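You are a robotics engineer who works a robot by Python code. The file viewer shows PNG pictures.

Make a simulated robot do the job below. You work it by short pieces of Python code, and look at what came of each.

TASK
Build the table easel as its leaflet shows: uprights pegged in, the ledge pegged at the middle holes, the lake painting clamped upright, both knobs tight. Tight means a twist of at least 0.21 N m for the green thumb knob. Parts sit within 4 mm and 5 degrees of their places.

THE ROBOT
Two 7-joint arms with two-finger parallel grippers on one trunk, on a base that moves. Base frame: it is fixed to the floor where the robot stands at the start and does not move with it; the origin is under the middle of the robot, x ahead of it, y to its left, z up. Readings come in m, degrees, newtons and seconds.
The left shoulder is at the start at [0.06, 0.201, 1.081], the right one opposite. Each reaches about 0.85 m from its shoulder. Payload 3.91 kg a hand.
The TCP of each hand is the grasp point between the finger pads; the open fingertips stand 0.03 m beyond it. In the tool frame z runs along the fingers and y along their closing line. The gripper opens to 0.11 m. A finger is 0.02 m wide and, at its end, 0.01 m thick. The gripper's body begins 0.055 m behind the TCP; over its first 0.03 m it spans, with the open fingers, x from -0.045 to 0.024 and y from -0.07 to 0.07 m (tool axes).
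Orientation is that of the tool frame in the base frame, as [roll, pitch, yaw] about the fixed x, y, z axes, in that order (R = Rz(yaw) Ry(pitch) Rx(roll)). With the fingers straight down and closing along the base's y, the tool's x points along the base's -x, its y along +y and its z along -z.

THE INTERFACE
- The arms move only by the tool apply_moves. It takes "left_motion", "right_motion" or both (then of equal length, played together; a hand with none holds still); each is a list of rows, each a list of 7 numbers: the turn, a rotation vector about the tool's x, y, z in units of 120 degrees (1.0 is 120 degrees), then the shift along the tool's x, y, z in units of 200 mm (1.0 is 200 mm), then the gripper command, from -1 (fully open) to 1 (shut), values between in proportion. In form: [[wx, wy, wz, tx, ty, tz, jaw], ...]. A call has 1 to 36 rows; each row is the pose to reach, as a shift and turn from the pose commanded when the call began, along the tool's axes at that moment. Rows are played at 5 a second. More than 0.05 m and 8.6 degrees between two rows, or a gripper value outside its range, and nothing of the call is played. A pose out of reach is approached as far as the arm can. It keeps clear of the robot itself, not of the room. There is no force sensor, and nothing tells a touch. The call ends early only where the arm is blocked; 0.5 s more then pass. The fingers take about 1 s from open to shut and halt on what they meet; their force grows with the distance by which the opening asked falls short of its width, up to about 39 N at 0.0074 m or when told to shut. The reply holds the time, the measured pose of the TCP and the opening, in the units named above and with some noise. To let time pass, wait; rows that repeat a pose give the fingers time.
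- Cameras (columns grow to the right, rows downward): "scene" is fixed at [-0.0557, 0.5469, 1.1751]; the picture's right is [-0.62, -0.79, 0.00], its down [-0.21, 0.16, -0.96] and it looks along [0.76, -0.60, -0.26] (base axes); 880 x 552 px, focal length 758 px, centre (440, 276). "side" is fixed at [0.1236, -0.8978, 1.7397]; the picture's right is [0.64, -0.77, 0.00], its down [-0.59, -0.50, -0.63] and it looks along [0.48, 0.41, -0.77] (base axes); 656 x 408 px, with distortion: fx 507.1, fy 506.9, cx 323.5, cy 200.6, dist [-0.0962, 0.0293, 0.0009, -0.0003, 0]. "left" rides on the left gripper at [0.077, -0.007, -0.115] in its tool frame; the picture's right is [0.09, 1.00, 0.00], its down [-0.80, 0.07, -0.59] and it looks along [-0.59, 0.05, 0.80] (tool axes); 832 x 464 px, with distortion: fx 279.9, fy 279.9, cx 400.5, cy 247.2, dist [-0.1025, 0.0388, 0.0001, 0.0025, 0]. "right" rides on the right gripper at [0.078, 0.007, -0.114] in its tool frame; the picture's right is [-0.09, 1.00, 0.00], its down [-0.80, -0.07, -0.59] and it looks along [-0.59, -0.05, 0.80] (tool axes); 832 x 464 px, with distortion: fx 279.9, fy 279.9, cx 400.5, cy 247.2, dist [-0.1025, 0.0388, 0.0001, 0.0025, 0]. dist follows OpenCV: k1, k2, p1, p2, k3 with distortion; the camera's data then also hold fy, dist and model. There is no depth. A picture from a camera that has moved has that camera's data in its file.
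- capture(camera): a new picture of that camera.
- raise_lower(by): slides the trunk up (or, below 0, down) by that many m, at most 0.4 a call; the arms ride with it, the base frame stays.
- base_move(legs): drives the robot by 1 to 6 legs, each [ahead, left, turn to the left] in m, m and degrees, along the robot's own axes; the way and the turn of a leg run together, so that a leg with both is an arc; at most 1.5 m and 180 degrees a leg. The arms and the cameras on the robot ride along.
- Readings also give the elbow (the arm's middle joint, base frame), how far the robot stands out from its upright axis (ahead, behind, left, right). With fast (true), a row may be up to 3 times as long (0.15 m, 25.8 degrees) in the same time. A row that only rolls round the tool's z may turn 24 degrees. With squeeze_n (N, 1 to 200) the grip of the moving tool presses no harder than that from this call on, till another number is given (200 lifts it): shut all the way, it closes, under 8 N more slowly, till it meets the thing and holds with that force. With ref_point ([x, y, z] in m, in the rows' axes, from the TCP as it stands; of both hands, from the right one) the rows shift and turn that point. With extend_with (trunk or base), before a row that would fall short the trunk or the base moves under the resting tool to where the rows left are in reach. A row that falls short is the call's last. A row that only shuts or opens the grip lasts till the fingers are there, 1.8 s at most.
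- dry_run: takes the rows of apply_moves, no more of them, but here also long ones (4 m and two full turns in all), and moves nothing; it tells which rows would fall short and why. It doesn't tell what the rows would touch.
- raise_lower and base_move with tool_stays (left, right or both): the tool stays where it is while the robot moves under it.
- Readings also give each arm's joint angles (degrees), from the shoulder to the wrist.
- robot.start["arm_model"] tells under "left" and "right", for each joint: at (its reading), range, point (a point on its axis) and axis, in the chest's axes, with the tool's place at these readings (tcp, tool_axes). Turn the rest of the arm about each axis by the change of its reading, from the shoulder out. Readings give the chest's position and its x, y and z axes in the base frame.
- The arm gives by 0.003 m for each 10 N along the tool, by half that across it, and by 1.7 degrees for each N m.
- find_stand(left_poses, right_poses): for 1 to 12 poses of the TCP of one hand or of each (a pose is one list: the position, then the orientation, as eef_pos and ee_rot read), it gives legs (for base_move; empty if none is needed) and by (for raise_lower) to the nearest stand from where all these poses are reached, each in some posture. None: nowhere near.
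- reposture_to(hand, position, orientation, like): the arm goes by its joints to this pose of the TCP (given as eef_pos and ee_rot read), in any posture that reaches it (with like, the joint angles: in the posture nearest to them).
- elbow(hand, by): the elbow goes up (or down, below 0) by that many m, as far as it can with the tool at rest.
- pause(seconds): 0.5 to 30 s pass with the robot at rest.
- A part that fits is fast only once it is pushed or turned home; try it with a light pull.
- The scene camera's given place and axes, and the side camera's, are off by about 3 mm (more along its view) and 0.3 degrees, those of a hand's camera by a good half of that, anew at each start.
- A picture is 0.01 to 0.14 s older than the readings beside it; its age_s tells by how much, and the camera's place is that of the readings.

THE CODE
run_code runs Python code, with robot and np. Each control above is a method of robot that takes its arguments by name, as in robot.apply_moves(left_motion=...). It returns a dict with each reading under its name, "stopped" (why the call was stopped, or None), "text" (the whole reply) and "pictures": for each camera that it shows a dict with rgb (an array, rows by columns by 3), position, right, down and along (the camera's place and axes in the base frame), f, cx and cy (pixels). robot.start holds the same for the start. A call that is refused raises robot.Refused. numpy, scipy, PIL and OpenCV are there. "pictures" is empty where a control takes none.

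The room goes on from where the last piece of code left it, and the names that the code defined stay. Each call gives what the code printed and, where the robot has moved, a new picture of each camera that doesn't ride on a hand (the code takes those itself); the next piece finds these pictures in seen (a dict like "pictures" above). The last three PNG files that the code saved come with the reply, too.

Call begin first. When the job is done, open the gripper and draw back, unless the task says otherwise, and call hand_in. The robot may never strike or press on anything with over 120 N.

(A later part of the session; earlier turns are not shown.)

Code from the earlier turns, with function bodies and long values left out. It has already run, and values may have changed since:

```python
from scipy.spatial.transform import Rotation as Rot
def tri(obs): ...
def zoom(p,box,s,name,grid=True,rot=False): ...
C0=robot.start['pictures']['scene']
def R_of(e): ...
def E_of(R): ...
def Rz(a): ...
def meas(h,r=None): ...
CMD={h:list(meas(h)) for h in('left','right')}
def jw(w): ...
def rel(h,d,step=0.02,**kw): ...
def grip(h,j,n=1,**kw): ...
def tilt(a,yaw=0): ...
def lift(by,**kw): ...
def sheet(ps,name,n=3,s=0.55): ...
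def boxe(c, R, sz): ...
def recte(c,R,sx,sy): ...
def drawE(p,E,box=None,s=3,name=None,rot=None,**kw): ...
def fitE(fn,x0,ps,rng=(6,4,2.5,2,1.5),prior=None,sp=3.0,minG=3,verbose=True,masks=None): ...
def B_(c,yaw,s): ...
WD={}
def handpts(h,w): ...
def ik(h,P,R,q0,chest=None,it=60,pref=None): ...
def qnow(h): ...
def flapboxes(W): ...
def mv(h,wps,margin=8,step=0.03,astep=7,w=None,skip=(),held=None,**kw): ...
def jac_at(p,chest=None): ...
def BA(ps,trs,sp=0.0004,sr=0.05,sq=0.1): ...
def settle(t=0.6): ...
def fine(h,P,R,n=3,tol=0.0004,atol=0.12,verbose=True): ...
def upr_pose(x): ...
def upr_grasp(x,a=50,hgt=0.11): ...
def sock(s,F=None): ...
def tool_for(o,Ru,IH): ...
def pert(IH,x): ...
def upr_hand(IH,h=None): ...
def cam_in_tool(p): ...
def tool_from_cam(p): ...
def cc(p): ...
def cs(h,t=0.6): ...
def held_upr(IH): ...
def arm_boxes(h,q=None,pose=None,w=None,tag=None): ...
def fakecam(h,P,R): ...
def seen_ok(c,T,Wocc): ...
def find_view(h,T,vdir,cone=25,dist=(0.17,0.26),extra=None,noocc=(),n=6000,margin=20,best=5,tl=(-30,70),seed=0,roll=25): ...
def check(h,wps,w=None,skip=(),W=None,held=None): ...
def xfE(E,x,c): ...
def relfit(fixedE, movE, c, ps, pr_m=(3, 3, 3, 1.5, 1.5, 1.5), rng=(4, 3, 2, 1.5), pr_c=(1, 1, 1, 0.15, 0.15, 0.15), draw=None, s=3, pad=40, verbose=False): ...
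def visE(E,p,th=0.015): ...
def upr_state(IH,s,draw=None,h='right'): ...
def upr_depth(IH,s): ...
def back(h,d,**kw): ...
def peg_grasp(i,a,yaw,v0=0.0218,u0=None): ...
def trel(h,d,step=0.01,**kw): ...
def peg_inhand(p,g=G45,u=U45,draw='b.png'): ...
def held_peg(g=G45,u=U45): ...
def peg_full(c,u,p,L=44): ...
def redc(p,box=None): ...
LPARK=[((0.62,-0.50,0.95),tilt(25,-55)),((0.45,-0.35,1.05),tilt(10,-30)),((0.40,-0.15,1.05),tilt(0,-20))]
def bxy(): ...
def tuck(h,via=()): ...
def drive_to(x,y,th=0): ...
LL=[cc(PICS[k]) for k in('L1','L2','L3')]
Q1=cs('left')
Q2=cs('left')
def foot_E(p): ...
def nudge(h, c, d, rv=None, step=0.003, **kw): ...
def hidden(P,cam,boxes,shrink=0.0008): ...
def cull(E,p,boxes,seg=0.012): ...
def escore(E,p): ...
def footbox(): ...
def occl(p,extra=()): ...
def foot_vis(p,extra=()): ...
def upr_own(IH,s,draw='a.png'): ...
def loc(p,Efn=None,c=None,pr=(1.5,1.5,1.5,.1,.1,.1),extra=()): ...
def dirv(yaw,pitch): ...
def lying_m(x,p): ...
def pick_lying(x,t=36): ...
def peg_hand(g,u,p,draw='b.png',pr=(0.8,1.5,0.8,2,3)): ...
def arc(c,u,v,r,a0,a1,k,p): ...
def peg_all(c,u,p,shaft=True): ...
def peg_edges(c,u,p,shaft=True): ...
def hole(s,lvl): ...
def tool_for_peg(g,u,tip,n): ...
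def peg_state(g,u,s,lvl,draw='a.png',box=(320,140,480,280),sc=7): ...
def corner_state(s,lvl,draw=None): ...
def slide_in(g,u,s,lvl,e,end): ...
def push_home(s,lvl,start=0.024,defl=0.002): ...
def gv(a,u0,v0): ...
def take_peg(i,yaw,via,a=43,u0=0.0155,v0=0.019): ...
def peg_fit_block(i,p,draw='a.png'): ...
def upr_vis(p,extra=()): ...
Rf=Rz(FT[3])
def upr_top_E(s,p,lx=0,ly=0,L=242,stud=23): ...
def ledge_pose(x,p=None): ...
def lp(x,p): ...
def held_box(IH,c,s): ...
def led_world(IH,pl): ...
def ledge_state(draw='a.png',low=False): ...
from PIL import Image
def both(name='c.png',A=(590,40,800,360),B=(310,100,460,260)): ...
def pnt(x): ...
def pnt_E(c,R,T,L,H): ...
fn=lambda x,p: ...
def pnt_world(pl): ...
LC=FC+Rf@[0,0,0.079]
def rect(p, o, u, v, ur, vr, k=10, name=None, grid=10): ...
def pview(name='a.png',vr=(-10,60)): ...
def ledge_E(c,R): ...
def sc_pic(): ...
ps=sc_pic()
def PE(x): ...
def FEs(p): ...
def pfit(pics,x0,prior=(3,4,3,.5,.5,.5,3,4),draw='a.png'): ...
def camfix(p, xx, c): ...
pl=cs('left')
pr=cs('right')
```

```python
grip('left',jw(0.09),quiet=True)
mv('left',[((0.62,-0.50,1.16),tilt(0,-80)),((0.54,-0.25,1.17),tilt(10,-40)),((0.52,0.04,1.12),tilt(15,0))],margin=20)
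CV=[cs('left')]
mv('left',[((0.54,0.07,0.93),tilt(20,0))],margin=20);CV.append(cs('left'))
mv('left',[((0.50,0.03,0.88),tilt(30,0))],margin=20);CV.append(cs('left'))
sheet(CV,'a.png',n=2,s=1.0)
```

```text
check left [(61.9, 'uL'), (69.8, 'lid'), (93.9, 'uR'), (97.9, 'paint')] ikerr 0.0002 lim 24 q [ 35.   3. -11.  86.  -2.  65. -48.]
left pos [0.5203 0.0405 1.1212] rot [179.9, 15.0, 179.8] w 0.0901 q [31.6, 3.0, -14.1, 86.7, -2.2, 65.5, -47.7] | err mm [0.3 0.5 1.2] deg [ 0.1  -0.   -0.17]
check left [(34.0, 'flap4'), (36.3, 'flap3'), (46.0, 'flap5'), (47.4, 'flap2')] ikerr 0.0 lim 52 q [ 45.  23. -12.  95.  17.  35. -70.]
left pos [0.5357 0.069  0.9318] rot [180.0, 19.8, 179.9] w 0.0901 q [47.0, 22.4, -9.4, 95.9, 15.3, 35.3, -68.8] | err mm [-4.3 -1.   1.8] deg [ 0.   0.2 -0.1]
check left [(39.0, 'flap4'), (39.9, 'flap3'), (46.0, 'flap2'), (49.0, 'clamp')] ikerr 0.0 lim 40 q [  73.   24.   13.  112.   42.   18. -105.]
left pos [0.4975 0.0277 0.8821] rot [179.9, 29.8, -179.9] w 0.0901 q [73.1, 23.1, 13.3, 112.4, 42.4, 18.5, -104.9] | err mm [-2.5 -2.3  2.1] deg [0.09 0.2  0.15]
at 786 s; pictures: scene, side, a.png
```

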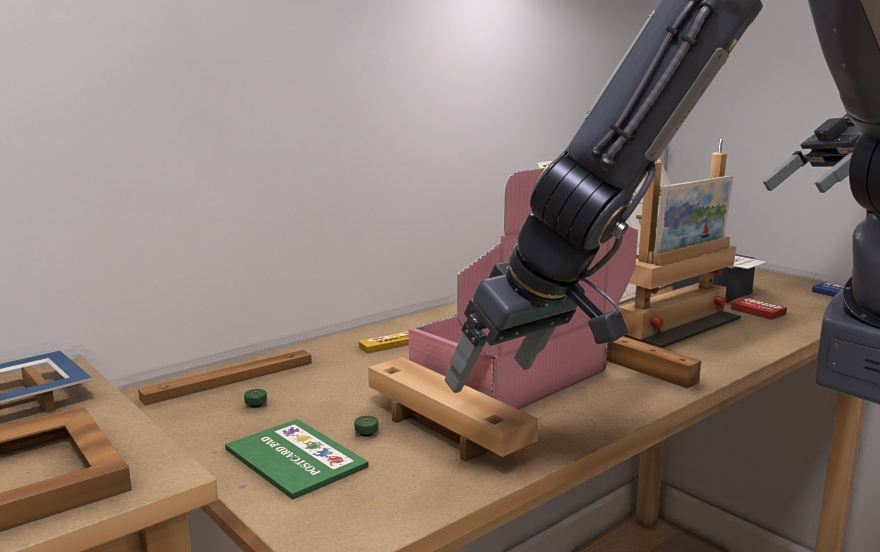

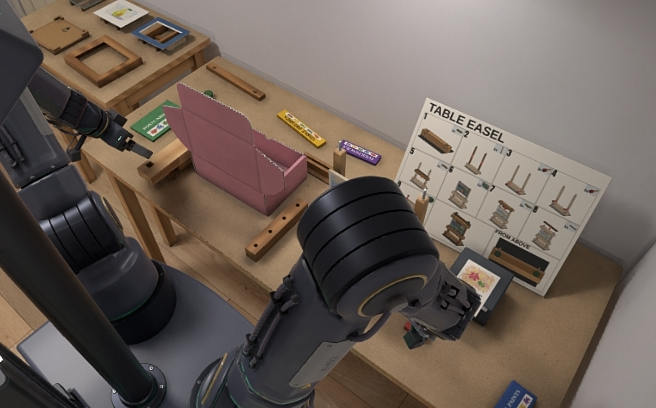

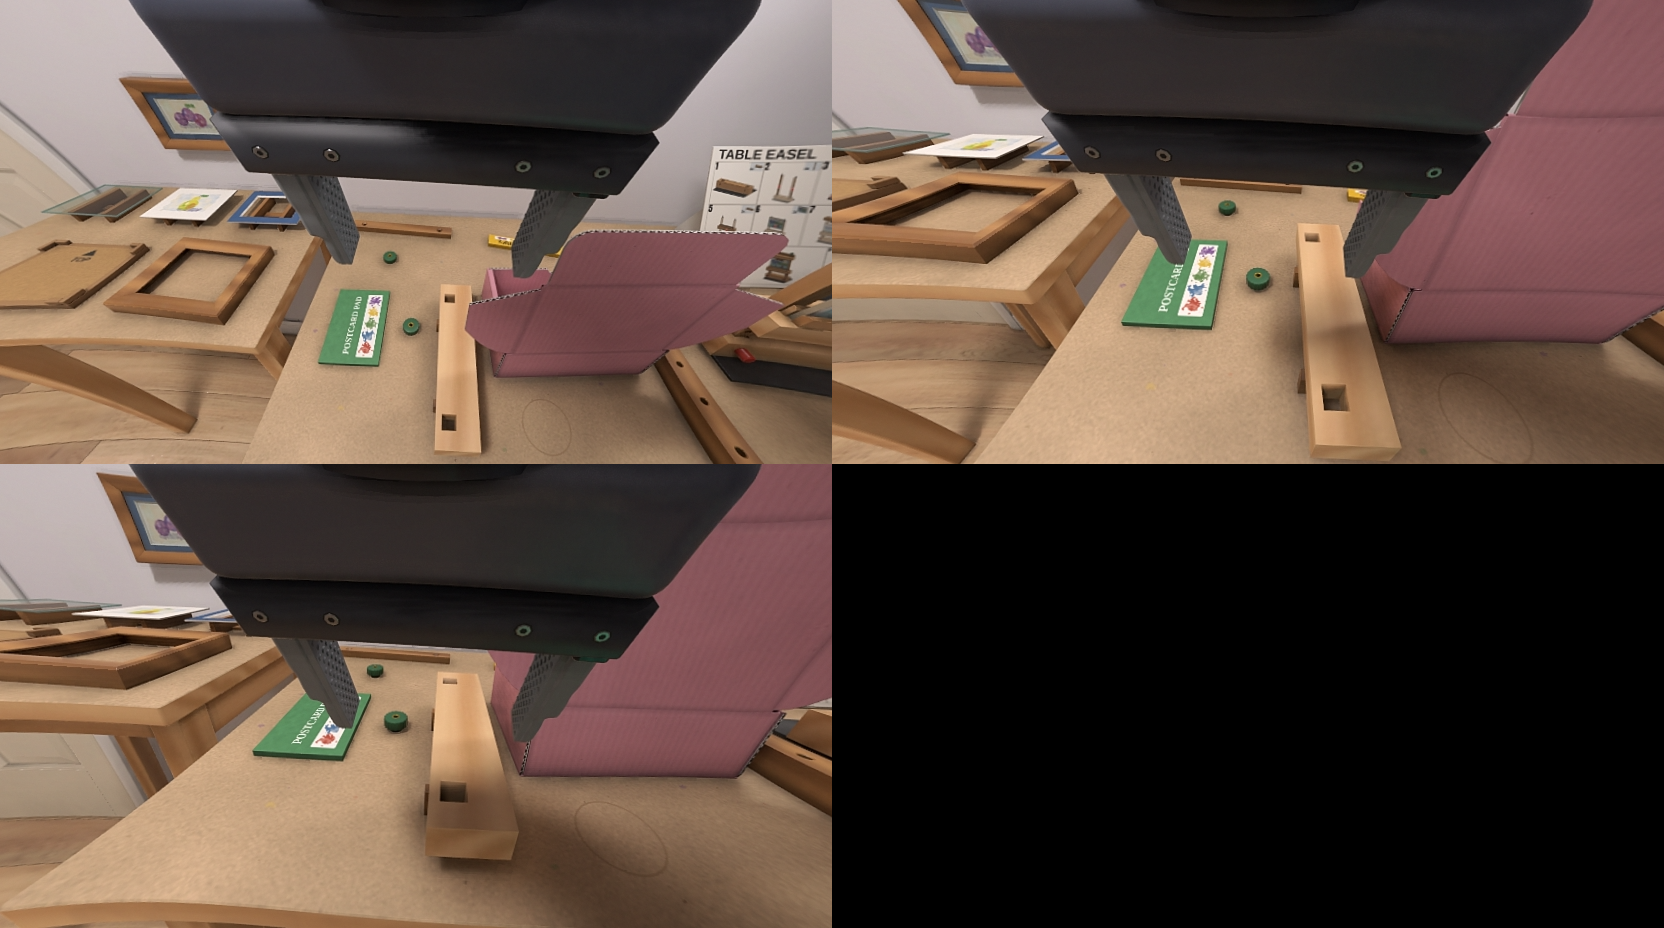

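```python
zoom(CV[2],(290,50,430,280),4.5,'a.png');zoom(CV[1],(240,0,400,260),4,'b.png');zoom(CV[0],(330,0,420,200),5,'c.png')
```

```text
at 786 s; pictures: a.png, b.png, c.png
```

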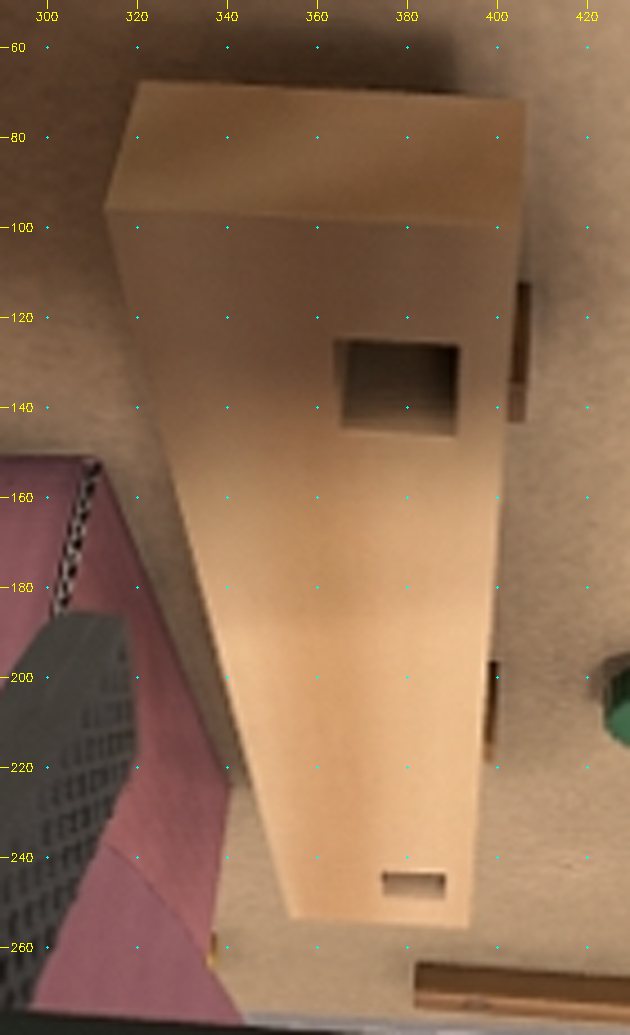

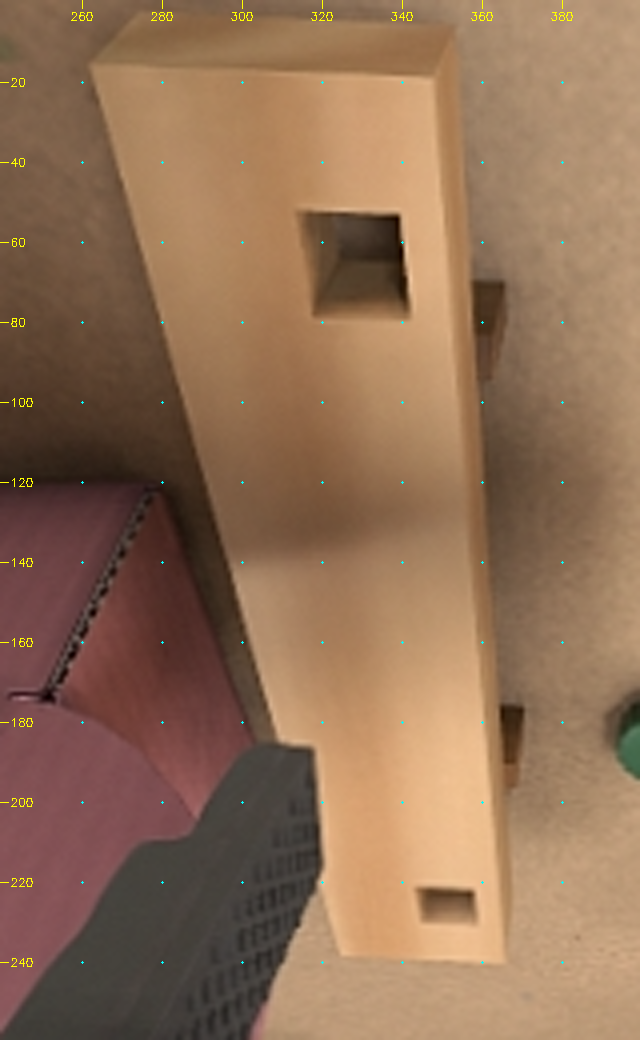

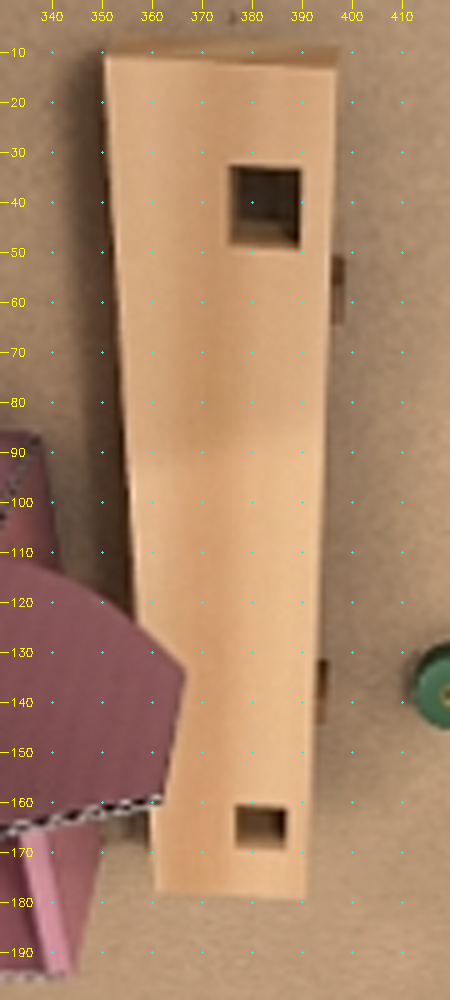

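```python
pts={'nR':[(CV[2],(313,96)),(CV[1],(262.3,15.7)),(CV[0],(350.4,11))],'nL':[(CV[2],(405,99)),(CV[1],(348,18.5)),(CV[0],(396.5,13.3))],'fR':[(CV[2],(354,253.5)),(CV[1],(325,238)),(CV[0],(361,177.5))],'fL':[(CV[2],(393.5,255.5)),(CV[1],(366,240)),(CV[0],(390.6,179))]}
Q={}
for k,o in pts.items(): Q[k],e=tri(o);print(k,np.round(Q[k],4),e)
def clamp_E(c,R,W=57,L=250,H=28,hw=18.6,ho=17.5):
    # c: centre of top face between the holes; R col0 -> jaw side
    c=np.array(c,float);k=1e-3;b=c-R[:,0]*ho*k
    E=boxe(b+R[:,0]*W/2*k-R[:,2]*H/2*k,R,np.array([W,L,H])*k)
    for s in(-1,1): E+=recte(c+R[:,1]*s*0.095,R,hw*k,hw*k)
    return E
d=(Q['fL']+Q['fR']-Q['nL']-Q['nR']);yaw=np.degrees(np.arctan2(d[1],d[0]));R0=Rz(yaw-90);c0=(Q['fL']+Q['nL'])/2+R0[:,0]*0.0175;print(yaw,c0)
def cl(x): return c0+np.array(x[:3])*1e-3,Rot.from_rotvec(np.radians(x[3:6])).as_matrix()@R0
def fnc(x,p):
    i=[id(q) for q in CV].index(id(p));return xfE(clamp_E(*cl(x),x[6],x[7],x[8],x[9],x[10]),x[11+6*i:17+6*i],c0)
xc=fitE(fnc,[0]*6+[57,250,28,18.6,17.5]+[0]*18,CV,prior=[3,3,3,.3,.3,1,2,.5,4,1,1.5]+[1,1,1,.15,.15,.15]*3,rng=(4,3,2,1.5))
Image.fromarray(np.hstack([drawE(p,fnc(xc,p),(b,0,b+150,270),3.6) for p,b in zip(CV,(300,240,290))])).save('a.png')
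CC,CR=cl(xc);print(CC,E_of(CR))
```

```text
nR [ 0.4914 -0.0259  0.7968] [[0.9, 0.9], [1.2, -0.1], [-1.0, -0.5]]
nL [0.49   0.0296 0.794 ] [[0.5, 0.3], [0.9, 0.2], [-0.7, -0.3]]
fR [ 0.7402 -0.0169  0.7971] [[0.8, 0.3], [0.6, -0.3], [-1.0, -0.1]]
fL [0.7398 0.0383 0.7961] [[0.6, 0.2], [0.2, -0.4], [-0.6, 0.1]]
2.0155855152298687 [0.6155 0.0165 0.7951]
fit [ -0.44   0.83   1.49  -0.09  -0.12  -0.06  56.32 249.92  28.31  18.34  17.     0.28   1.23  -0.11   0.    -0.01   0.01  -0.21  -0.51   0.68  -0.03  -0.06
   0.04  -0.12  -0.63  -0.41   0.01   0.04  -0.05] n 731 med 0.17 sd [0.7  0.59 0.85 0.21 0.15 0.1  0.22 0.33 0.35 0.21 0.17 0.62 0.58 0.8  0.15 0.14 0.11 0.59 0.58 0.67 0.14 0.12 0.1  0.65 0.58 0.67 0.14 0.12 0.1 ]
[0.6151 0.0173 0.7966] [  0.1184  -0.0919 -88.0396]
at 786 s; pictures: a.png
```

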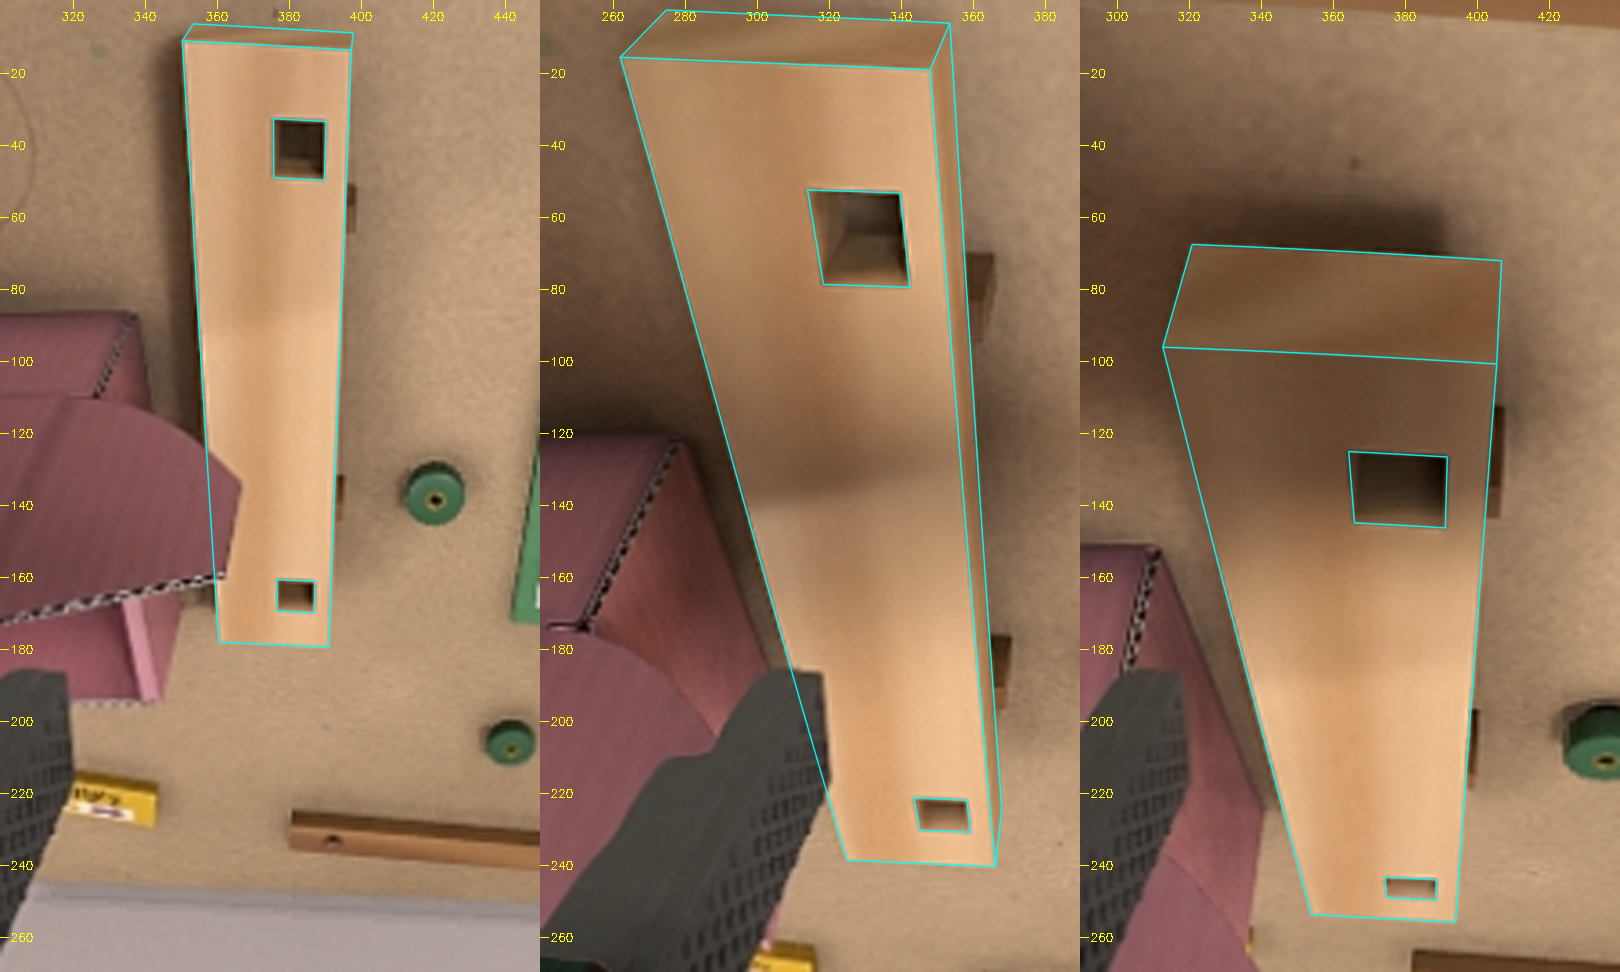

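```python
zoom(C0 if isinstance(C0,dict) else ps,(430,220,560,450),4,'a.png')
print(tri([(CV[0],(362,159)),(ps,(457.5,274))]),tri([(CV[0],(366.5,134)),(ps,(460,314))]))
print(tri([(CV[2],(311,151.5)),(CV[1],(279,121.5)),(CV[0],(337.5,86.5))]))
print(tri([(CV[2],(301,188)),(CV[1],(251.5,173.5)),(CV[0],(326,110.5))]))
drawE(CV[0],sum([boxe(*WD[k]) for k in ['lid','pink']+['flap%d'%i for i in range(6)]],[]),(200,50,460,260),4,'b.png')
```

```text
(array([0.5989, 0.0047, 0.9455]), [[0.2, 0.2], [0.3, 0.1]]) (array([0.5946, 0.0048, 0.898 ]), [[-0.1, -0.2], [-0.2, -0.1]])
(array([ 0.6032, -0.059 ,  0.7418]), [[0.9, 1.0], [0.9, -0.9], [-1.1, -0.1]])
(array([ 0.6257, -0.073 ,  0.785 ]), [[-5.5, 10.3], [9.4, -11.3], [-2.2, 1.0]])
at 786 s; pictures: a.png, b.png
```

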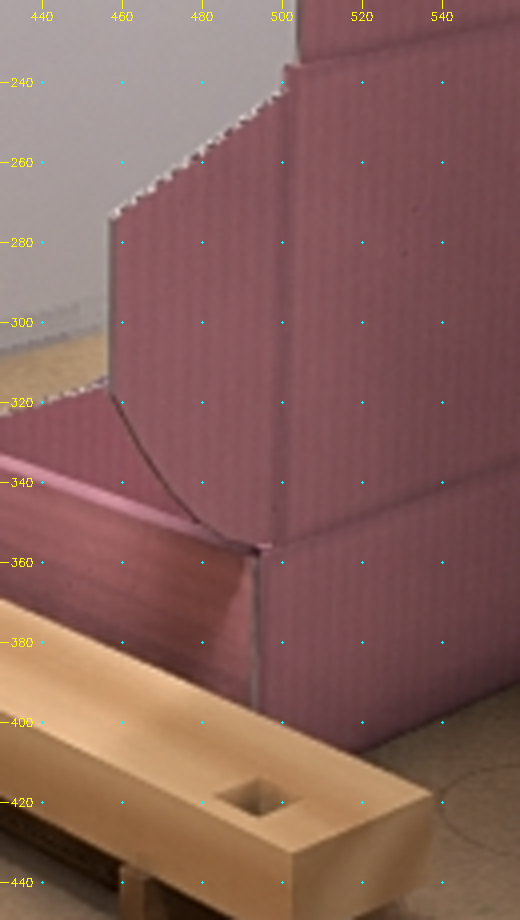

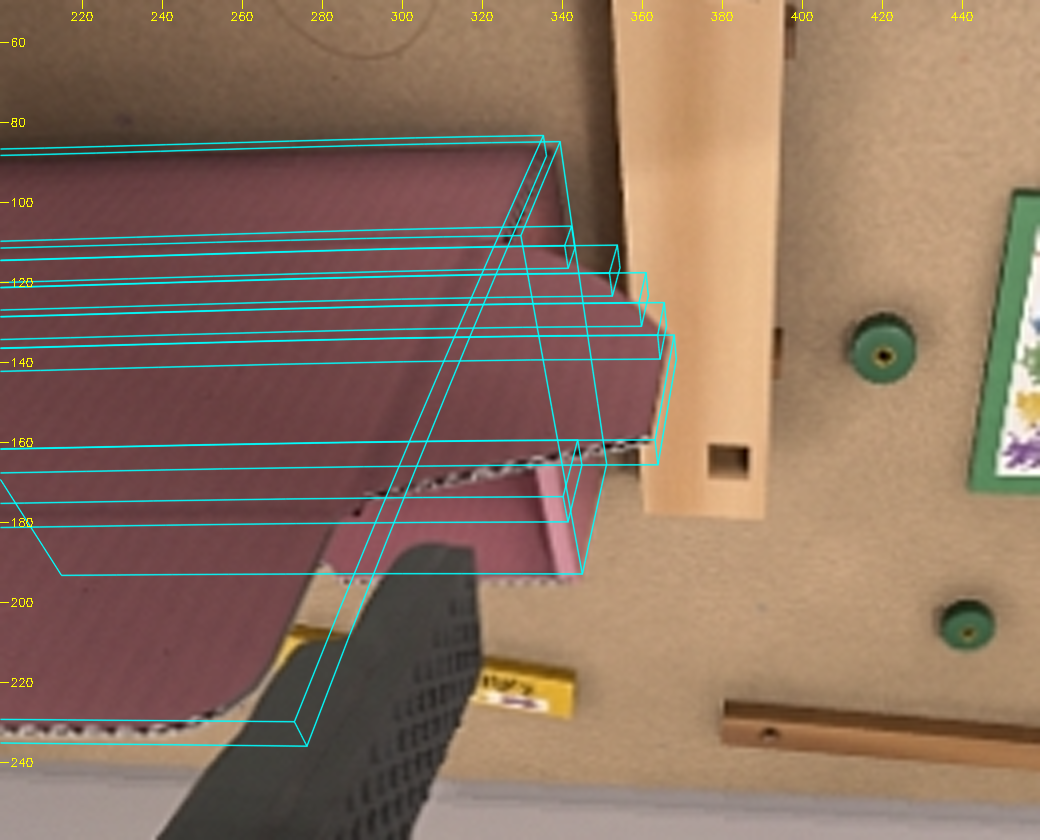

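```python
CR=Rz(-88.04);CC=np.array([0.6151,0.0173,0.7966])
WD['clamp']=(CC+CR@[0.0112,0,-0.014],CR,np.array([0.0563,0.25,0.028]))
for sx in(-1,1): WD['cst%d'%sx]=B_(CC+CR@[0.01,sx*0.062,-0.042],1.96,(0.014,0.075,0.028))
WD['knobA']=B_((0.675,0.085,0.75),0,(0.032,0.032,0.02));WD['knobB']=B_((0.835,0.160,0.75),0,(0.032,0.032,0.02))
for lean,off in[(15,-0.06),(20,-0.055),(25,-0.048),(30,-0.042)]:
    Rg=tilt(lean,1.96);P=CC+CR@[0.0112,off,0.003];print(lean,off,P)
    check('left',[(P-Rg[:,2]*0.06,Rg),(P,Rg)],w=0.075,skip=('clamp',))
```

```text
15 -0.06 [0.5555 0.0041 0.7996]
check left [(-0.6, 'cst-1'), (12.4, 'flap3'), (12.7, 'flap2'), (17.1, 'flap4')] ikerr 0.0 lim 41 q [ 39.  39. -13. 102.  23.  15. -69.]
20 -0.055 [0.5605 0.0042 0.7996]
check left [(0.9, 'cst-1'), (14.4, 'flap3'), (14.7, 'flap2'), (19.7, 'flap4')] ikerr 0.0 lim 41 q [ 46.  39.  -5. 103.  30.  11. -79.]
25 -0.048 [0.5675 0.0045 0.7996]
check left [(9.5, 'cst-1'), (14.5, 'flap3'), (14.9, 'pink'), (25.6, 'flap0')] ikerr 0.0 lim 40 q [ 56.  39.   6. 104.  37.   7. -91.]
30 -0.042 [0.5735 0.0047 0.7996]
check left [(11.8, 'pink'), (15.7, 'flap3'), (16.1, 'lid'), (17.6, 'cst-1')] ikerr 0.0 lim 40 q [  67.   41.   19.  105.   45.    2. -105.]
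at 786 s; pictures: none, as the robot has not moved
```

```python
RV_up=(np.array([0.515,-0.657,1.085]),R_of([168,55,-124]))
mv('right',[RV_up],margin=20)
mv('left',[((0.50,0.03,0.93),tilt(22,0))],margin=20)
lift(-0.14,tool_stays='left')
print(qnow('left'),CMD['right'][0])
for lean,off in[(22,-0.050),(25,-0.048)]:
    Rg=tilt(lean,1.96);P=CC+CR@[0.0112,off,0.003];print(lean,off,P)
    check('left',[(P-Rg[:,2]*0.06,Rg),(P,Rg)],w=0.075,skip=('clamp',))
```

```text
check right [(67.1, 'paint'), (81.1, 'uR'), (118.2, 'ledge')] ikerr 0.0 lim 22 q [ -32.   -3.  -48.  128.   44.   55. -108.]
right pos [ 0.5151 -0.6559  1.0837] rot [167.7, 54.9, -124.5] w 0.1102 q [-30.4, -2.9, -46.5, 128.7, 43.9, 54.6, -108.3] | err mm [ 0.1  1.1 -1.3] deg [ 0.01  0.2  -0.25]
check left [(64.7, 'clamp'), (71.3, 'flap2'), (71.9, 'flap3'), (73.1, 'flap4')] ikerr 0.0 lim 41 q [ 52.  16.  -6. 109.  20.  28. -76.]
left pos [0.4978 0.0311 0.9322] rot [179.7, 21.9, -180.0] w 0.0901 q [52.4, 15.2, -5.1, 109.2, 19.9, 28.4, -76.1] | err mm [-2.2  1.1  2.2] deg [0.28 0.1  0.11]
None [0.1722, -0.4964, 0.9417] [-0.385, 0.205]
[ 41.6   0.1 -10.2 100.3   7.1  50.6 -58.7] [ 0.5152 -0.6576  0.9439]
22 -0.05 [0.5655 0.0044 0.7996]
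check left [(6.6, 'cst-1'), (12.2, 'flap3'), (12.7, 'flap2'), (18.0, 'flap4')] ikerr 0.0 lim 46 q [ 40.  19.  -7. 105.  10.  27. -55.]
25 -0.048 [0.5675 0.0045 0.7996]
check left [(9.5, 'cst-1'), (14.5, 'flap3'), (14.9, 'pink'), (25.6, 'flap0')] ikerr 0.0 lim 44 q [ 42.  18.  -6. 106.  17.  24. -62.]
at 791 s; pictures: scene, side
```

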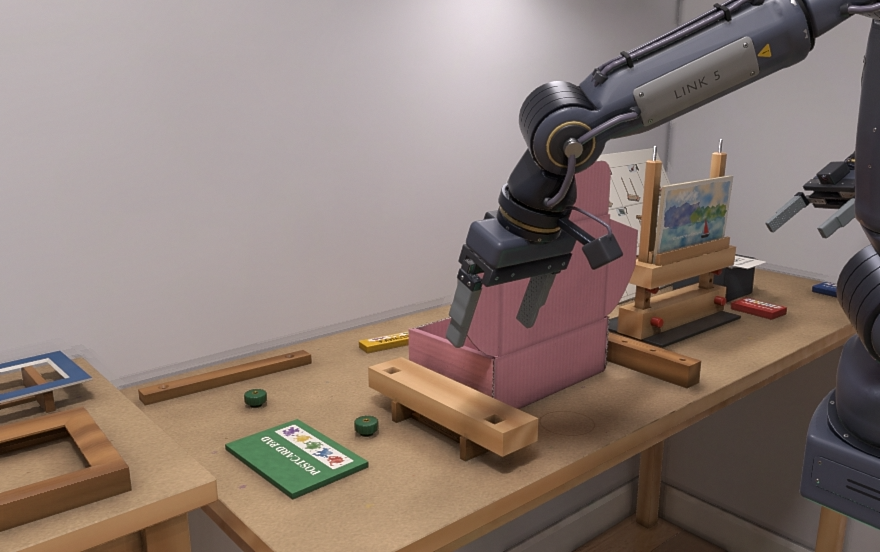

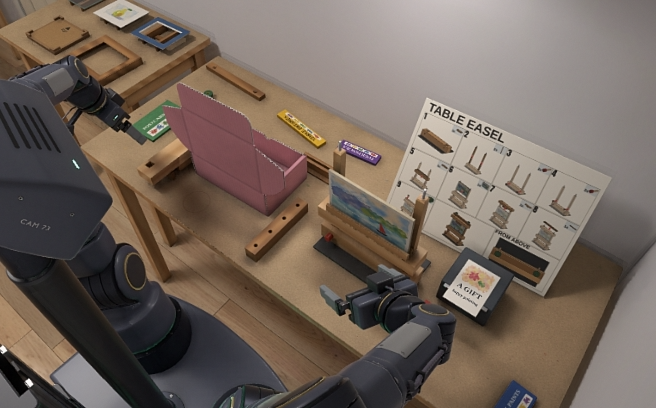

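```python
grip('left',jw(0.076),quiet=True)
Rg=tilt(25,1.96);PG=CC+CR@[0.0112,-0.048,0.003]
mv('left',[(PG-Rg[:,2]*0.09,Rg),(PG-Rg[:,2]*0.045,Rg)],margin=10,step=0.015)
def clE(c,R): return clamp_E(c,R,56.3,250,28.2,18.4,17)
def cl_fit(pl,c,R,pr=(3,3,2,.3,.3,.5),draw='a.png',box=(220,0,560,290)):
    hb=[b for k,b in arm_boxes('left',pose=pl['tcp']).items() if 'H' in k][:4]
    E=cull(clE(c,R),pl,hb);fn=lambda x,p:xfE(E,x,c)
    x=fitE(fn,np.zeros(6),[pl],prior=pr,rng=(5,3,2,1.5))
    if draw: drawE(pl,fn(x,pl),box,3.4,draw)
    return c+x[:3]*1e-3,Rot.from_rotvec(np.radians(x[3:6])).as_matrix()@R
pl=cs('left');c,R=cl_fit(pl,CC,CR)
print('tcp-cmd',np.round((pl['tcp'][0]-CMD['left'][0])*1e3,1),'grip point in tool',np.round(pl['tcp'][1].T@(c+R@[0.0112,-0.048,0.003]-pl['tcp'][0])*1e3,1))
```

```text
check left [(15.6, 'clamp'), (25.8, 'flap0'), (30.6, 'pink'), (32.1, 'flap1')] ikerr 0.0 lim 44 q [ 40.  11.  -8. 108.  14.  30. -60.]
left pos [0.5499 0.0022 0.8414] rot [-179.9, 24.9, -177.9] w 0.0755 q [40.0, 11.2, -7.9, 107.7, 13.2, 30.1, -59.2] | err mm [ 1.4 -1.6  1. ] deg [-0.09  0.1   0.1 ]
fit [-0.08 -1.05 -0.95 -0.07  0.02 -0.03] n 281 med 0.14 sd [0.1  0.08 0.25 0.21 0.11 0.05]
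tcp-cmd [ 2.  -2.1 -0.3] grip point in tool [ 1.9  1.3 44.7]
at 795 s; pictures: scene, side, a.png
```

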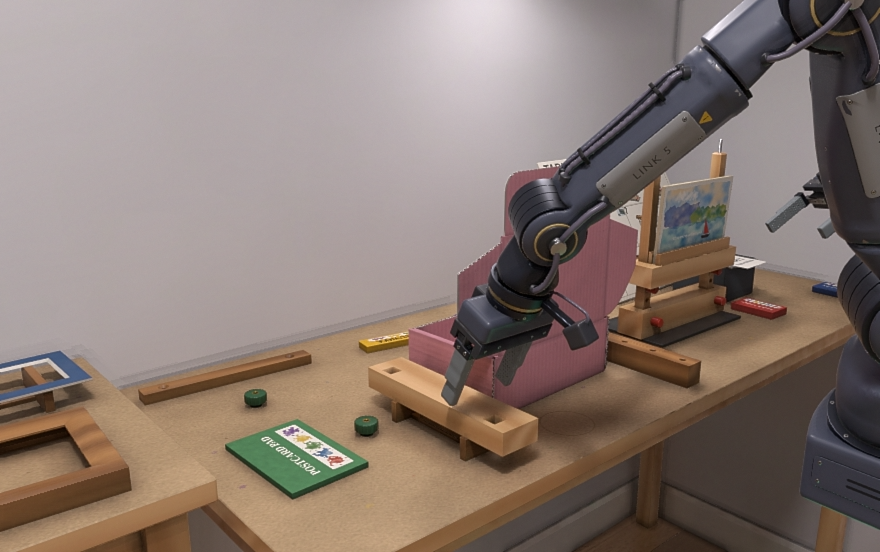

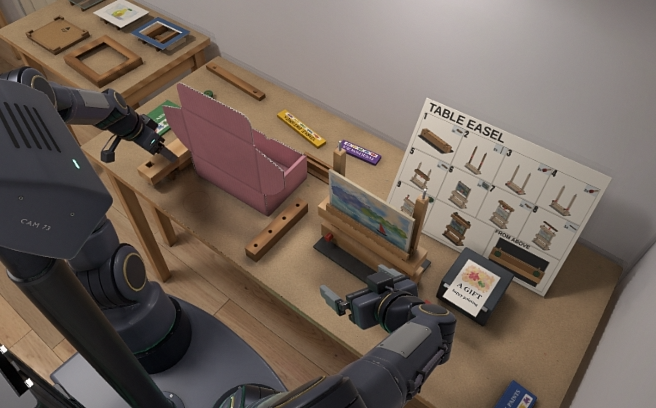

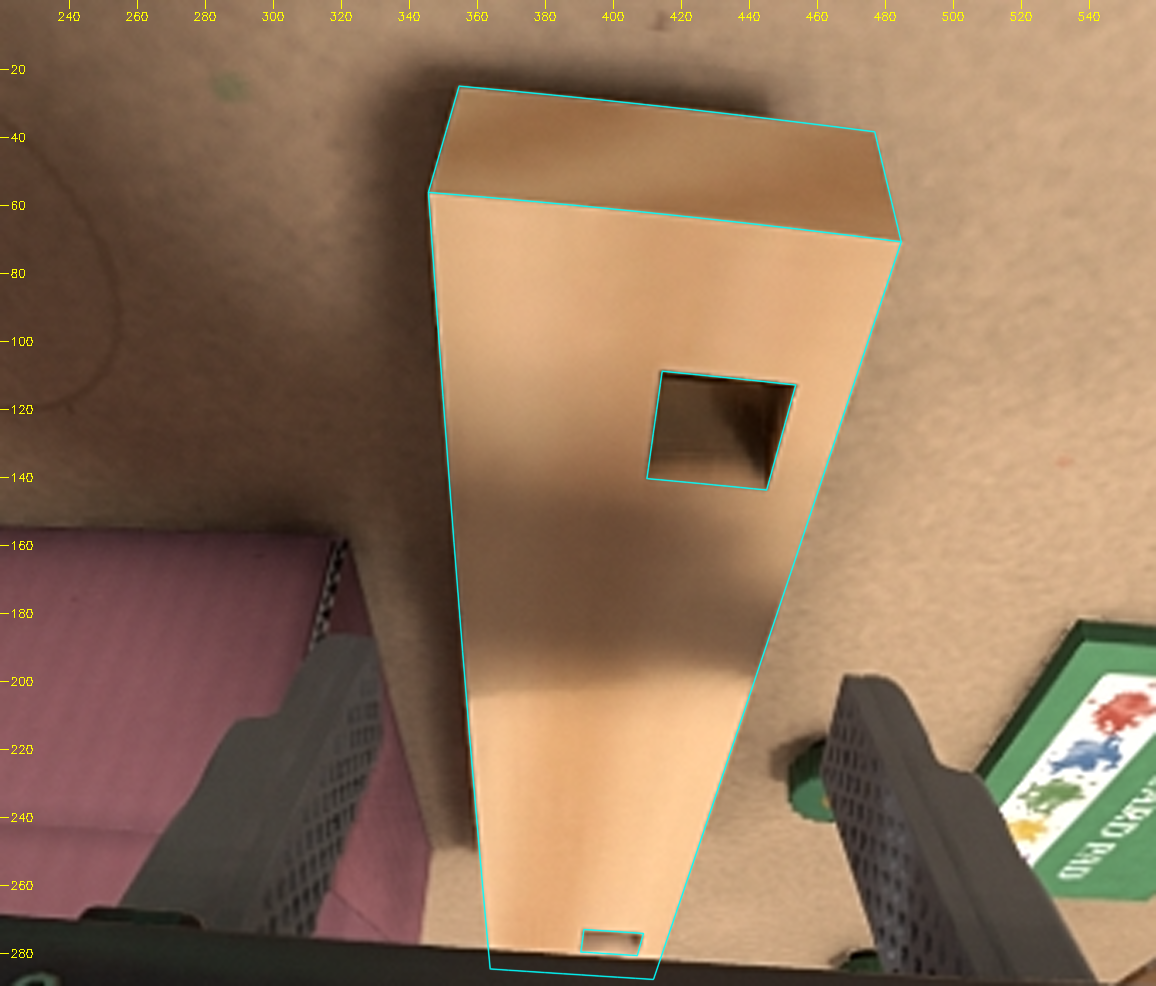

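```python
PG=PG+np.array([-0.001,0.0005,-0.0005])
mv('left',[(PG,Rg)],margin=5,step=0.008,skip=('clamp',))
pl=cs('left');c,R=cl_fit(pl,c,R,draw=None);e=pl['tcp'][1].T@(c+R@[0.0112,-0.048,0.003]-pl['tcp'][0]);print(np.round(e*1e3,1))
if abs(e[1])>0.001: trel('left',(0,e[1],0),quiet=True)
grip('left',1,squeeze_n=12);grip('left',1,squeeze_n=200)
pl=cs('left');c,R=cl_fit(pl,c,R,draw=None)
IHC=(pl['tcp'][1].T@(c-pl['tcp'][0]),pl['tcp'][1].T@R)
rel('left',(0,0,0.012),0.003)
def cl_world(pl): P,R=pl['tcp'];return P+R@IHC[0],R@IHC[1]
pl=cs('left');c,R=cl_fit(pl,*cl_world(pl),pr=(1,1,1,.5,2,.3),box=(200,0,600,290));print(c,E_of(R))
_=both(A=(350,220,640,480),B=(90,90,260,210))
```

```text
check left [(8.3, 'cst-1'), (15.5, 'flap3'), (16.0, 'flap2'), (19.1, 'pink')] ikerr 0.0 lim 44 q [ 42.  18.  -6. 107.  17.  24. -63.]
left pos [0.5675 0.0024 0.7994] rot [179.9, 24.7, -178.0] w 0.0755 q [44.7, 18.2, -2.1, 106.8, 13.3, 23.7, -59.6] | err mm [ 1.  -2.6  0.3] deg [0.08 0.3  0.08]
fit [-0.06  0.74  0.2  -0.03 -0.09  0.01] n 294 med 0.14 sd [0.05 0.1  0.18 0.17 0.08 0.07]
[ 0.2  1.6 -1. ]
left pos [0.5672 0.0043 0.7995] rot [-179.9, 25.1, -177.8] w 0.056 q [45.4, 18.4, -1.6, 106.4, 13.9, 23.9, -60.3] | err mm [ 0.7 -2.3  0.4] deg [-0.09 -0.1   0.2 ]
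left pos [0.5672 0.0044 0.7995] rot [-179.9, 25.2, -177.9] w 0.0559 q [45.4, 18.4, -1.6, 106.5, 13.9, 23.9, -60.3] | err mm [ 0.7 -2.2  0.4] deg [-0.08 -0.2   0.1 ]
fit [-0.89  0.65  0.08 -0.05  0.05 -0.14] n 298 med 0.14 sd [0.05 0.1  0.18 0.17 0.08 0.07]
left pos [0.567  0.0041 0.8115] rot [-179.8, 24.7, -177.8] w 0.0558 q [44.0, 16.9, -2.7, 105.9, 12.4, 26.0, -58.2] | err mm [ 0.5 -2.5  0.4] deg [-0.19  0.29  0.16]
fit [ 0.    0.03 -0.03 -0.01  0.01  0.01] n 317 med 0.14 sd [0.05 0.1  0.18 0.18 0.08 0.07]
[0.6152 0.0187 0.8077] [ -0.2758  -0.1165 -88.2087]
at 802 s; pictures: scene, side, a.png
```

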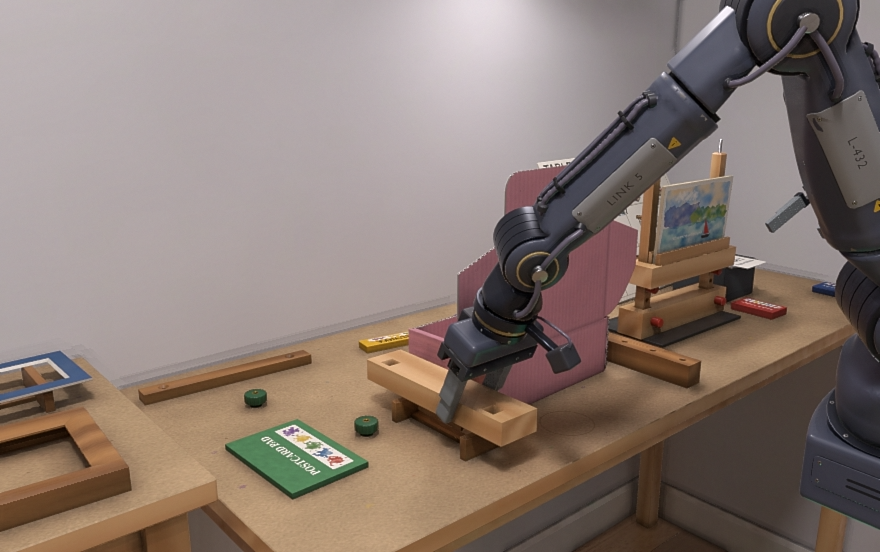

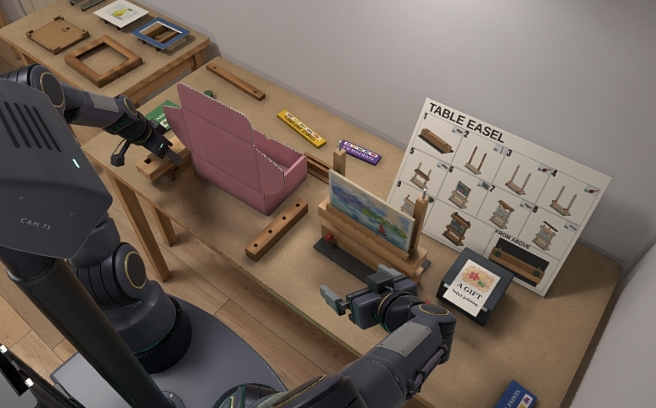

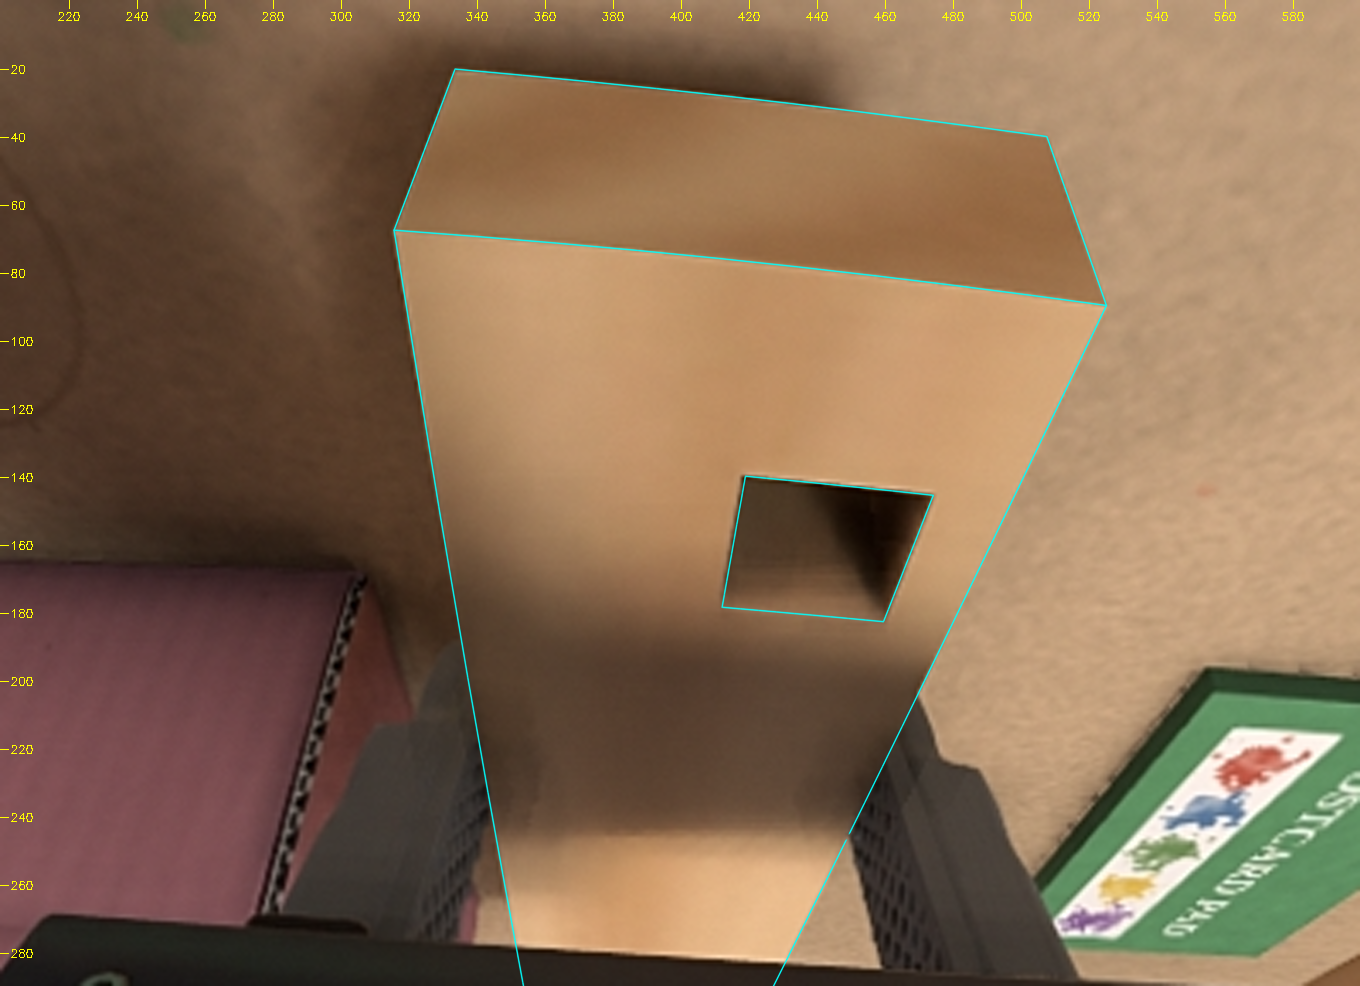

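```python
WD.pop('clamp')
HC=np.vstack([held_box(IHC,(0.0112,0,-0.014),(0.0563,0.25,0.028)),held_box(IHC,(0.025,0,-0.040),(0.028,0.21,0.024))])
print(check('left',[(CMD['left'][0]+[0,0.002,0.021],None)],held=HC,skip=('cst1','cst-1')))
rel('left',(0,0.002,0.021),0.004)
ps,pd=both(A=(350,280,640,480),B=(100,100,230,210))
```

```text
check left [(9.8, 'held/flap1'), (14.8, 'flap0'), (15.0, 'flap4'), (15.8, 'flap3')] ikerr 0.0002 lim 46 q [ 43.  14.  -3. 105.  11.  29. -57.]
9.8
left pos [0.5673 0.0051 0.8311] rot [-179.8, 24.8, -177.9] w 0.0558 q [42.7, 14.5, -3.5, 104.9, 10.8, 29.2, -56.1] | err mm [ 0.8 -3.5 -1. ] deg [-0.19  0.19  0.06]
at 804 s; pictures: scene, side
```

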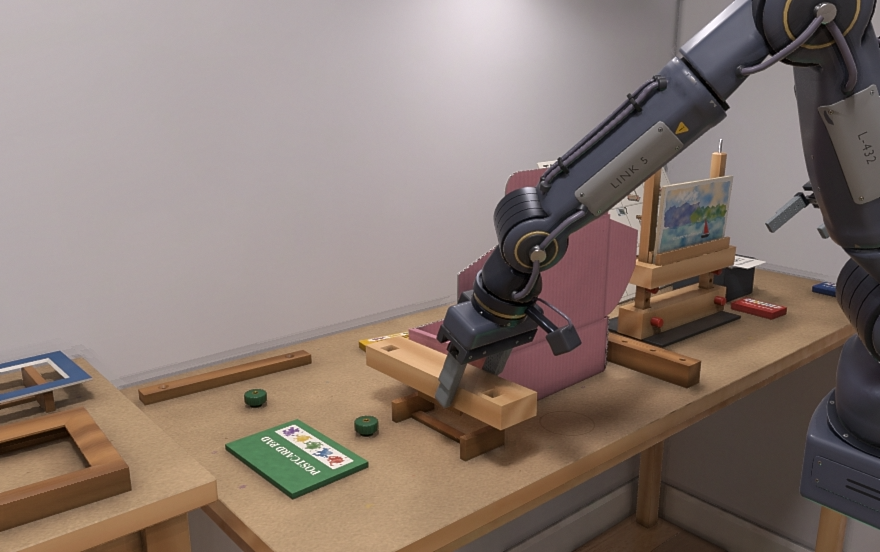

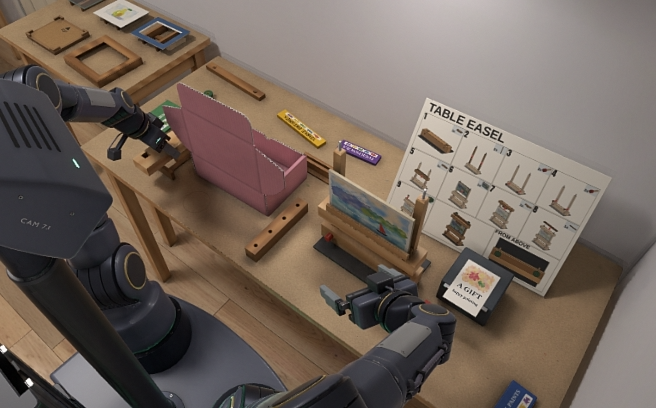

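```python
P=CMD['left'][0]
mv('left',[(P+[-0.005,0.02,0.008],None),(P+[-0.02,0.06,0.04],None),(P+[-0.02,0.07,0.17],None)],margin=6,held=HC,skip=('cst1','cst-1'),step=0.015)
lift(0.14)
print(CMD['left'][0],CMD['right'][0])
pl=cs('left');c,R=cl_fit(pl,*cl_world(pl),pr=(1,1,1,.5,2,.3),box=(200,0,600,290),draw=None);print(c,E_of(R))
ps,pd=both('c.png',A=(330,0,640,250),B=(60,0,260,150))
```

```text
check left [(11.4, 'held/flap1'), (17.3, 'flap4'), (17.9, 'flap1'), (21.8, 'flap0')] ikerr 0.0002 lim 49 q [ 45.   6.  -4.  80.   8.  63. -53.]
left pos [0.5444 0.0773 1.0027] rot [-179.7, 25.1, -177.9] w 0.0558 q [45.5, 5.9, -4.3, 80.2, 8.1, 62.4, -53.8] | err mm [-2.1 -1.3  0.6] deg [-0.27 -0.11  0.01]
None [0.1699, -0.4964, 1.0794] [-0.525, 0.065]
[0.5461 0.0763 1.141 ] [ 0.5152 -0.6566  1.0841]
fit [ 0.    0.03 -0.01 -0.02  0.01  0.02] n 320 med 0.14 sd [0.05 0.1  0.18 0.18 0.08 0.07]
[0.5927 0.091  1.1392] [  0.1558  -0.1397 -88.1458]
at 810 s; pictures: scene, side
```

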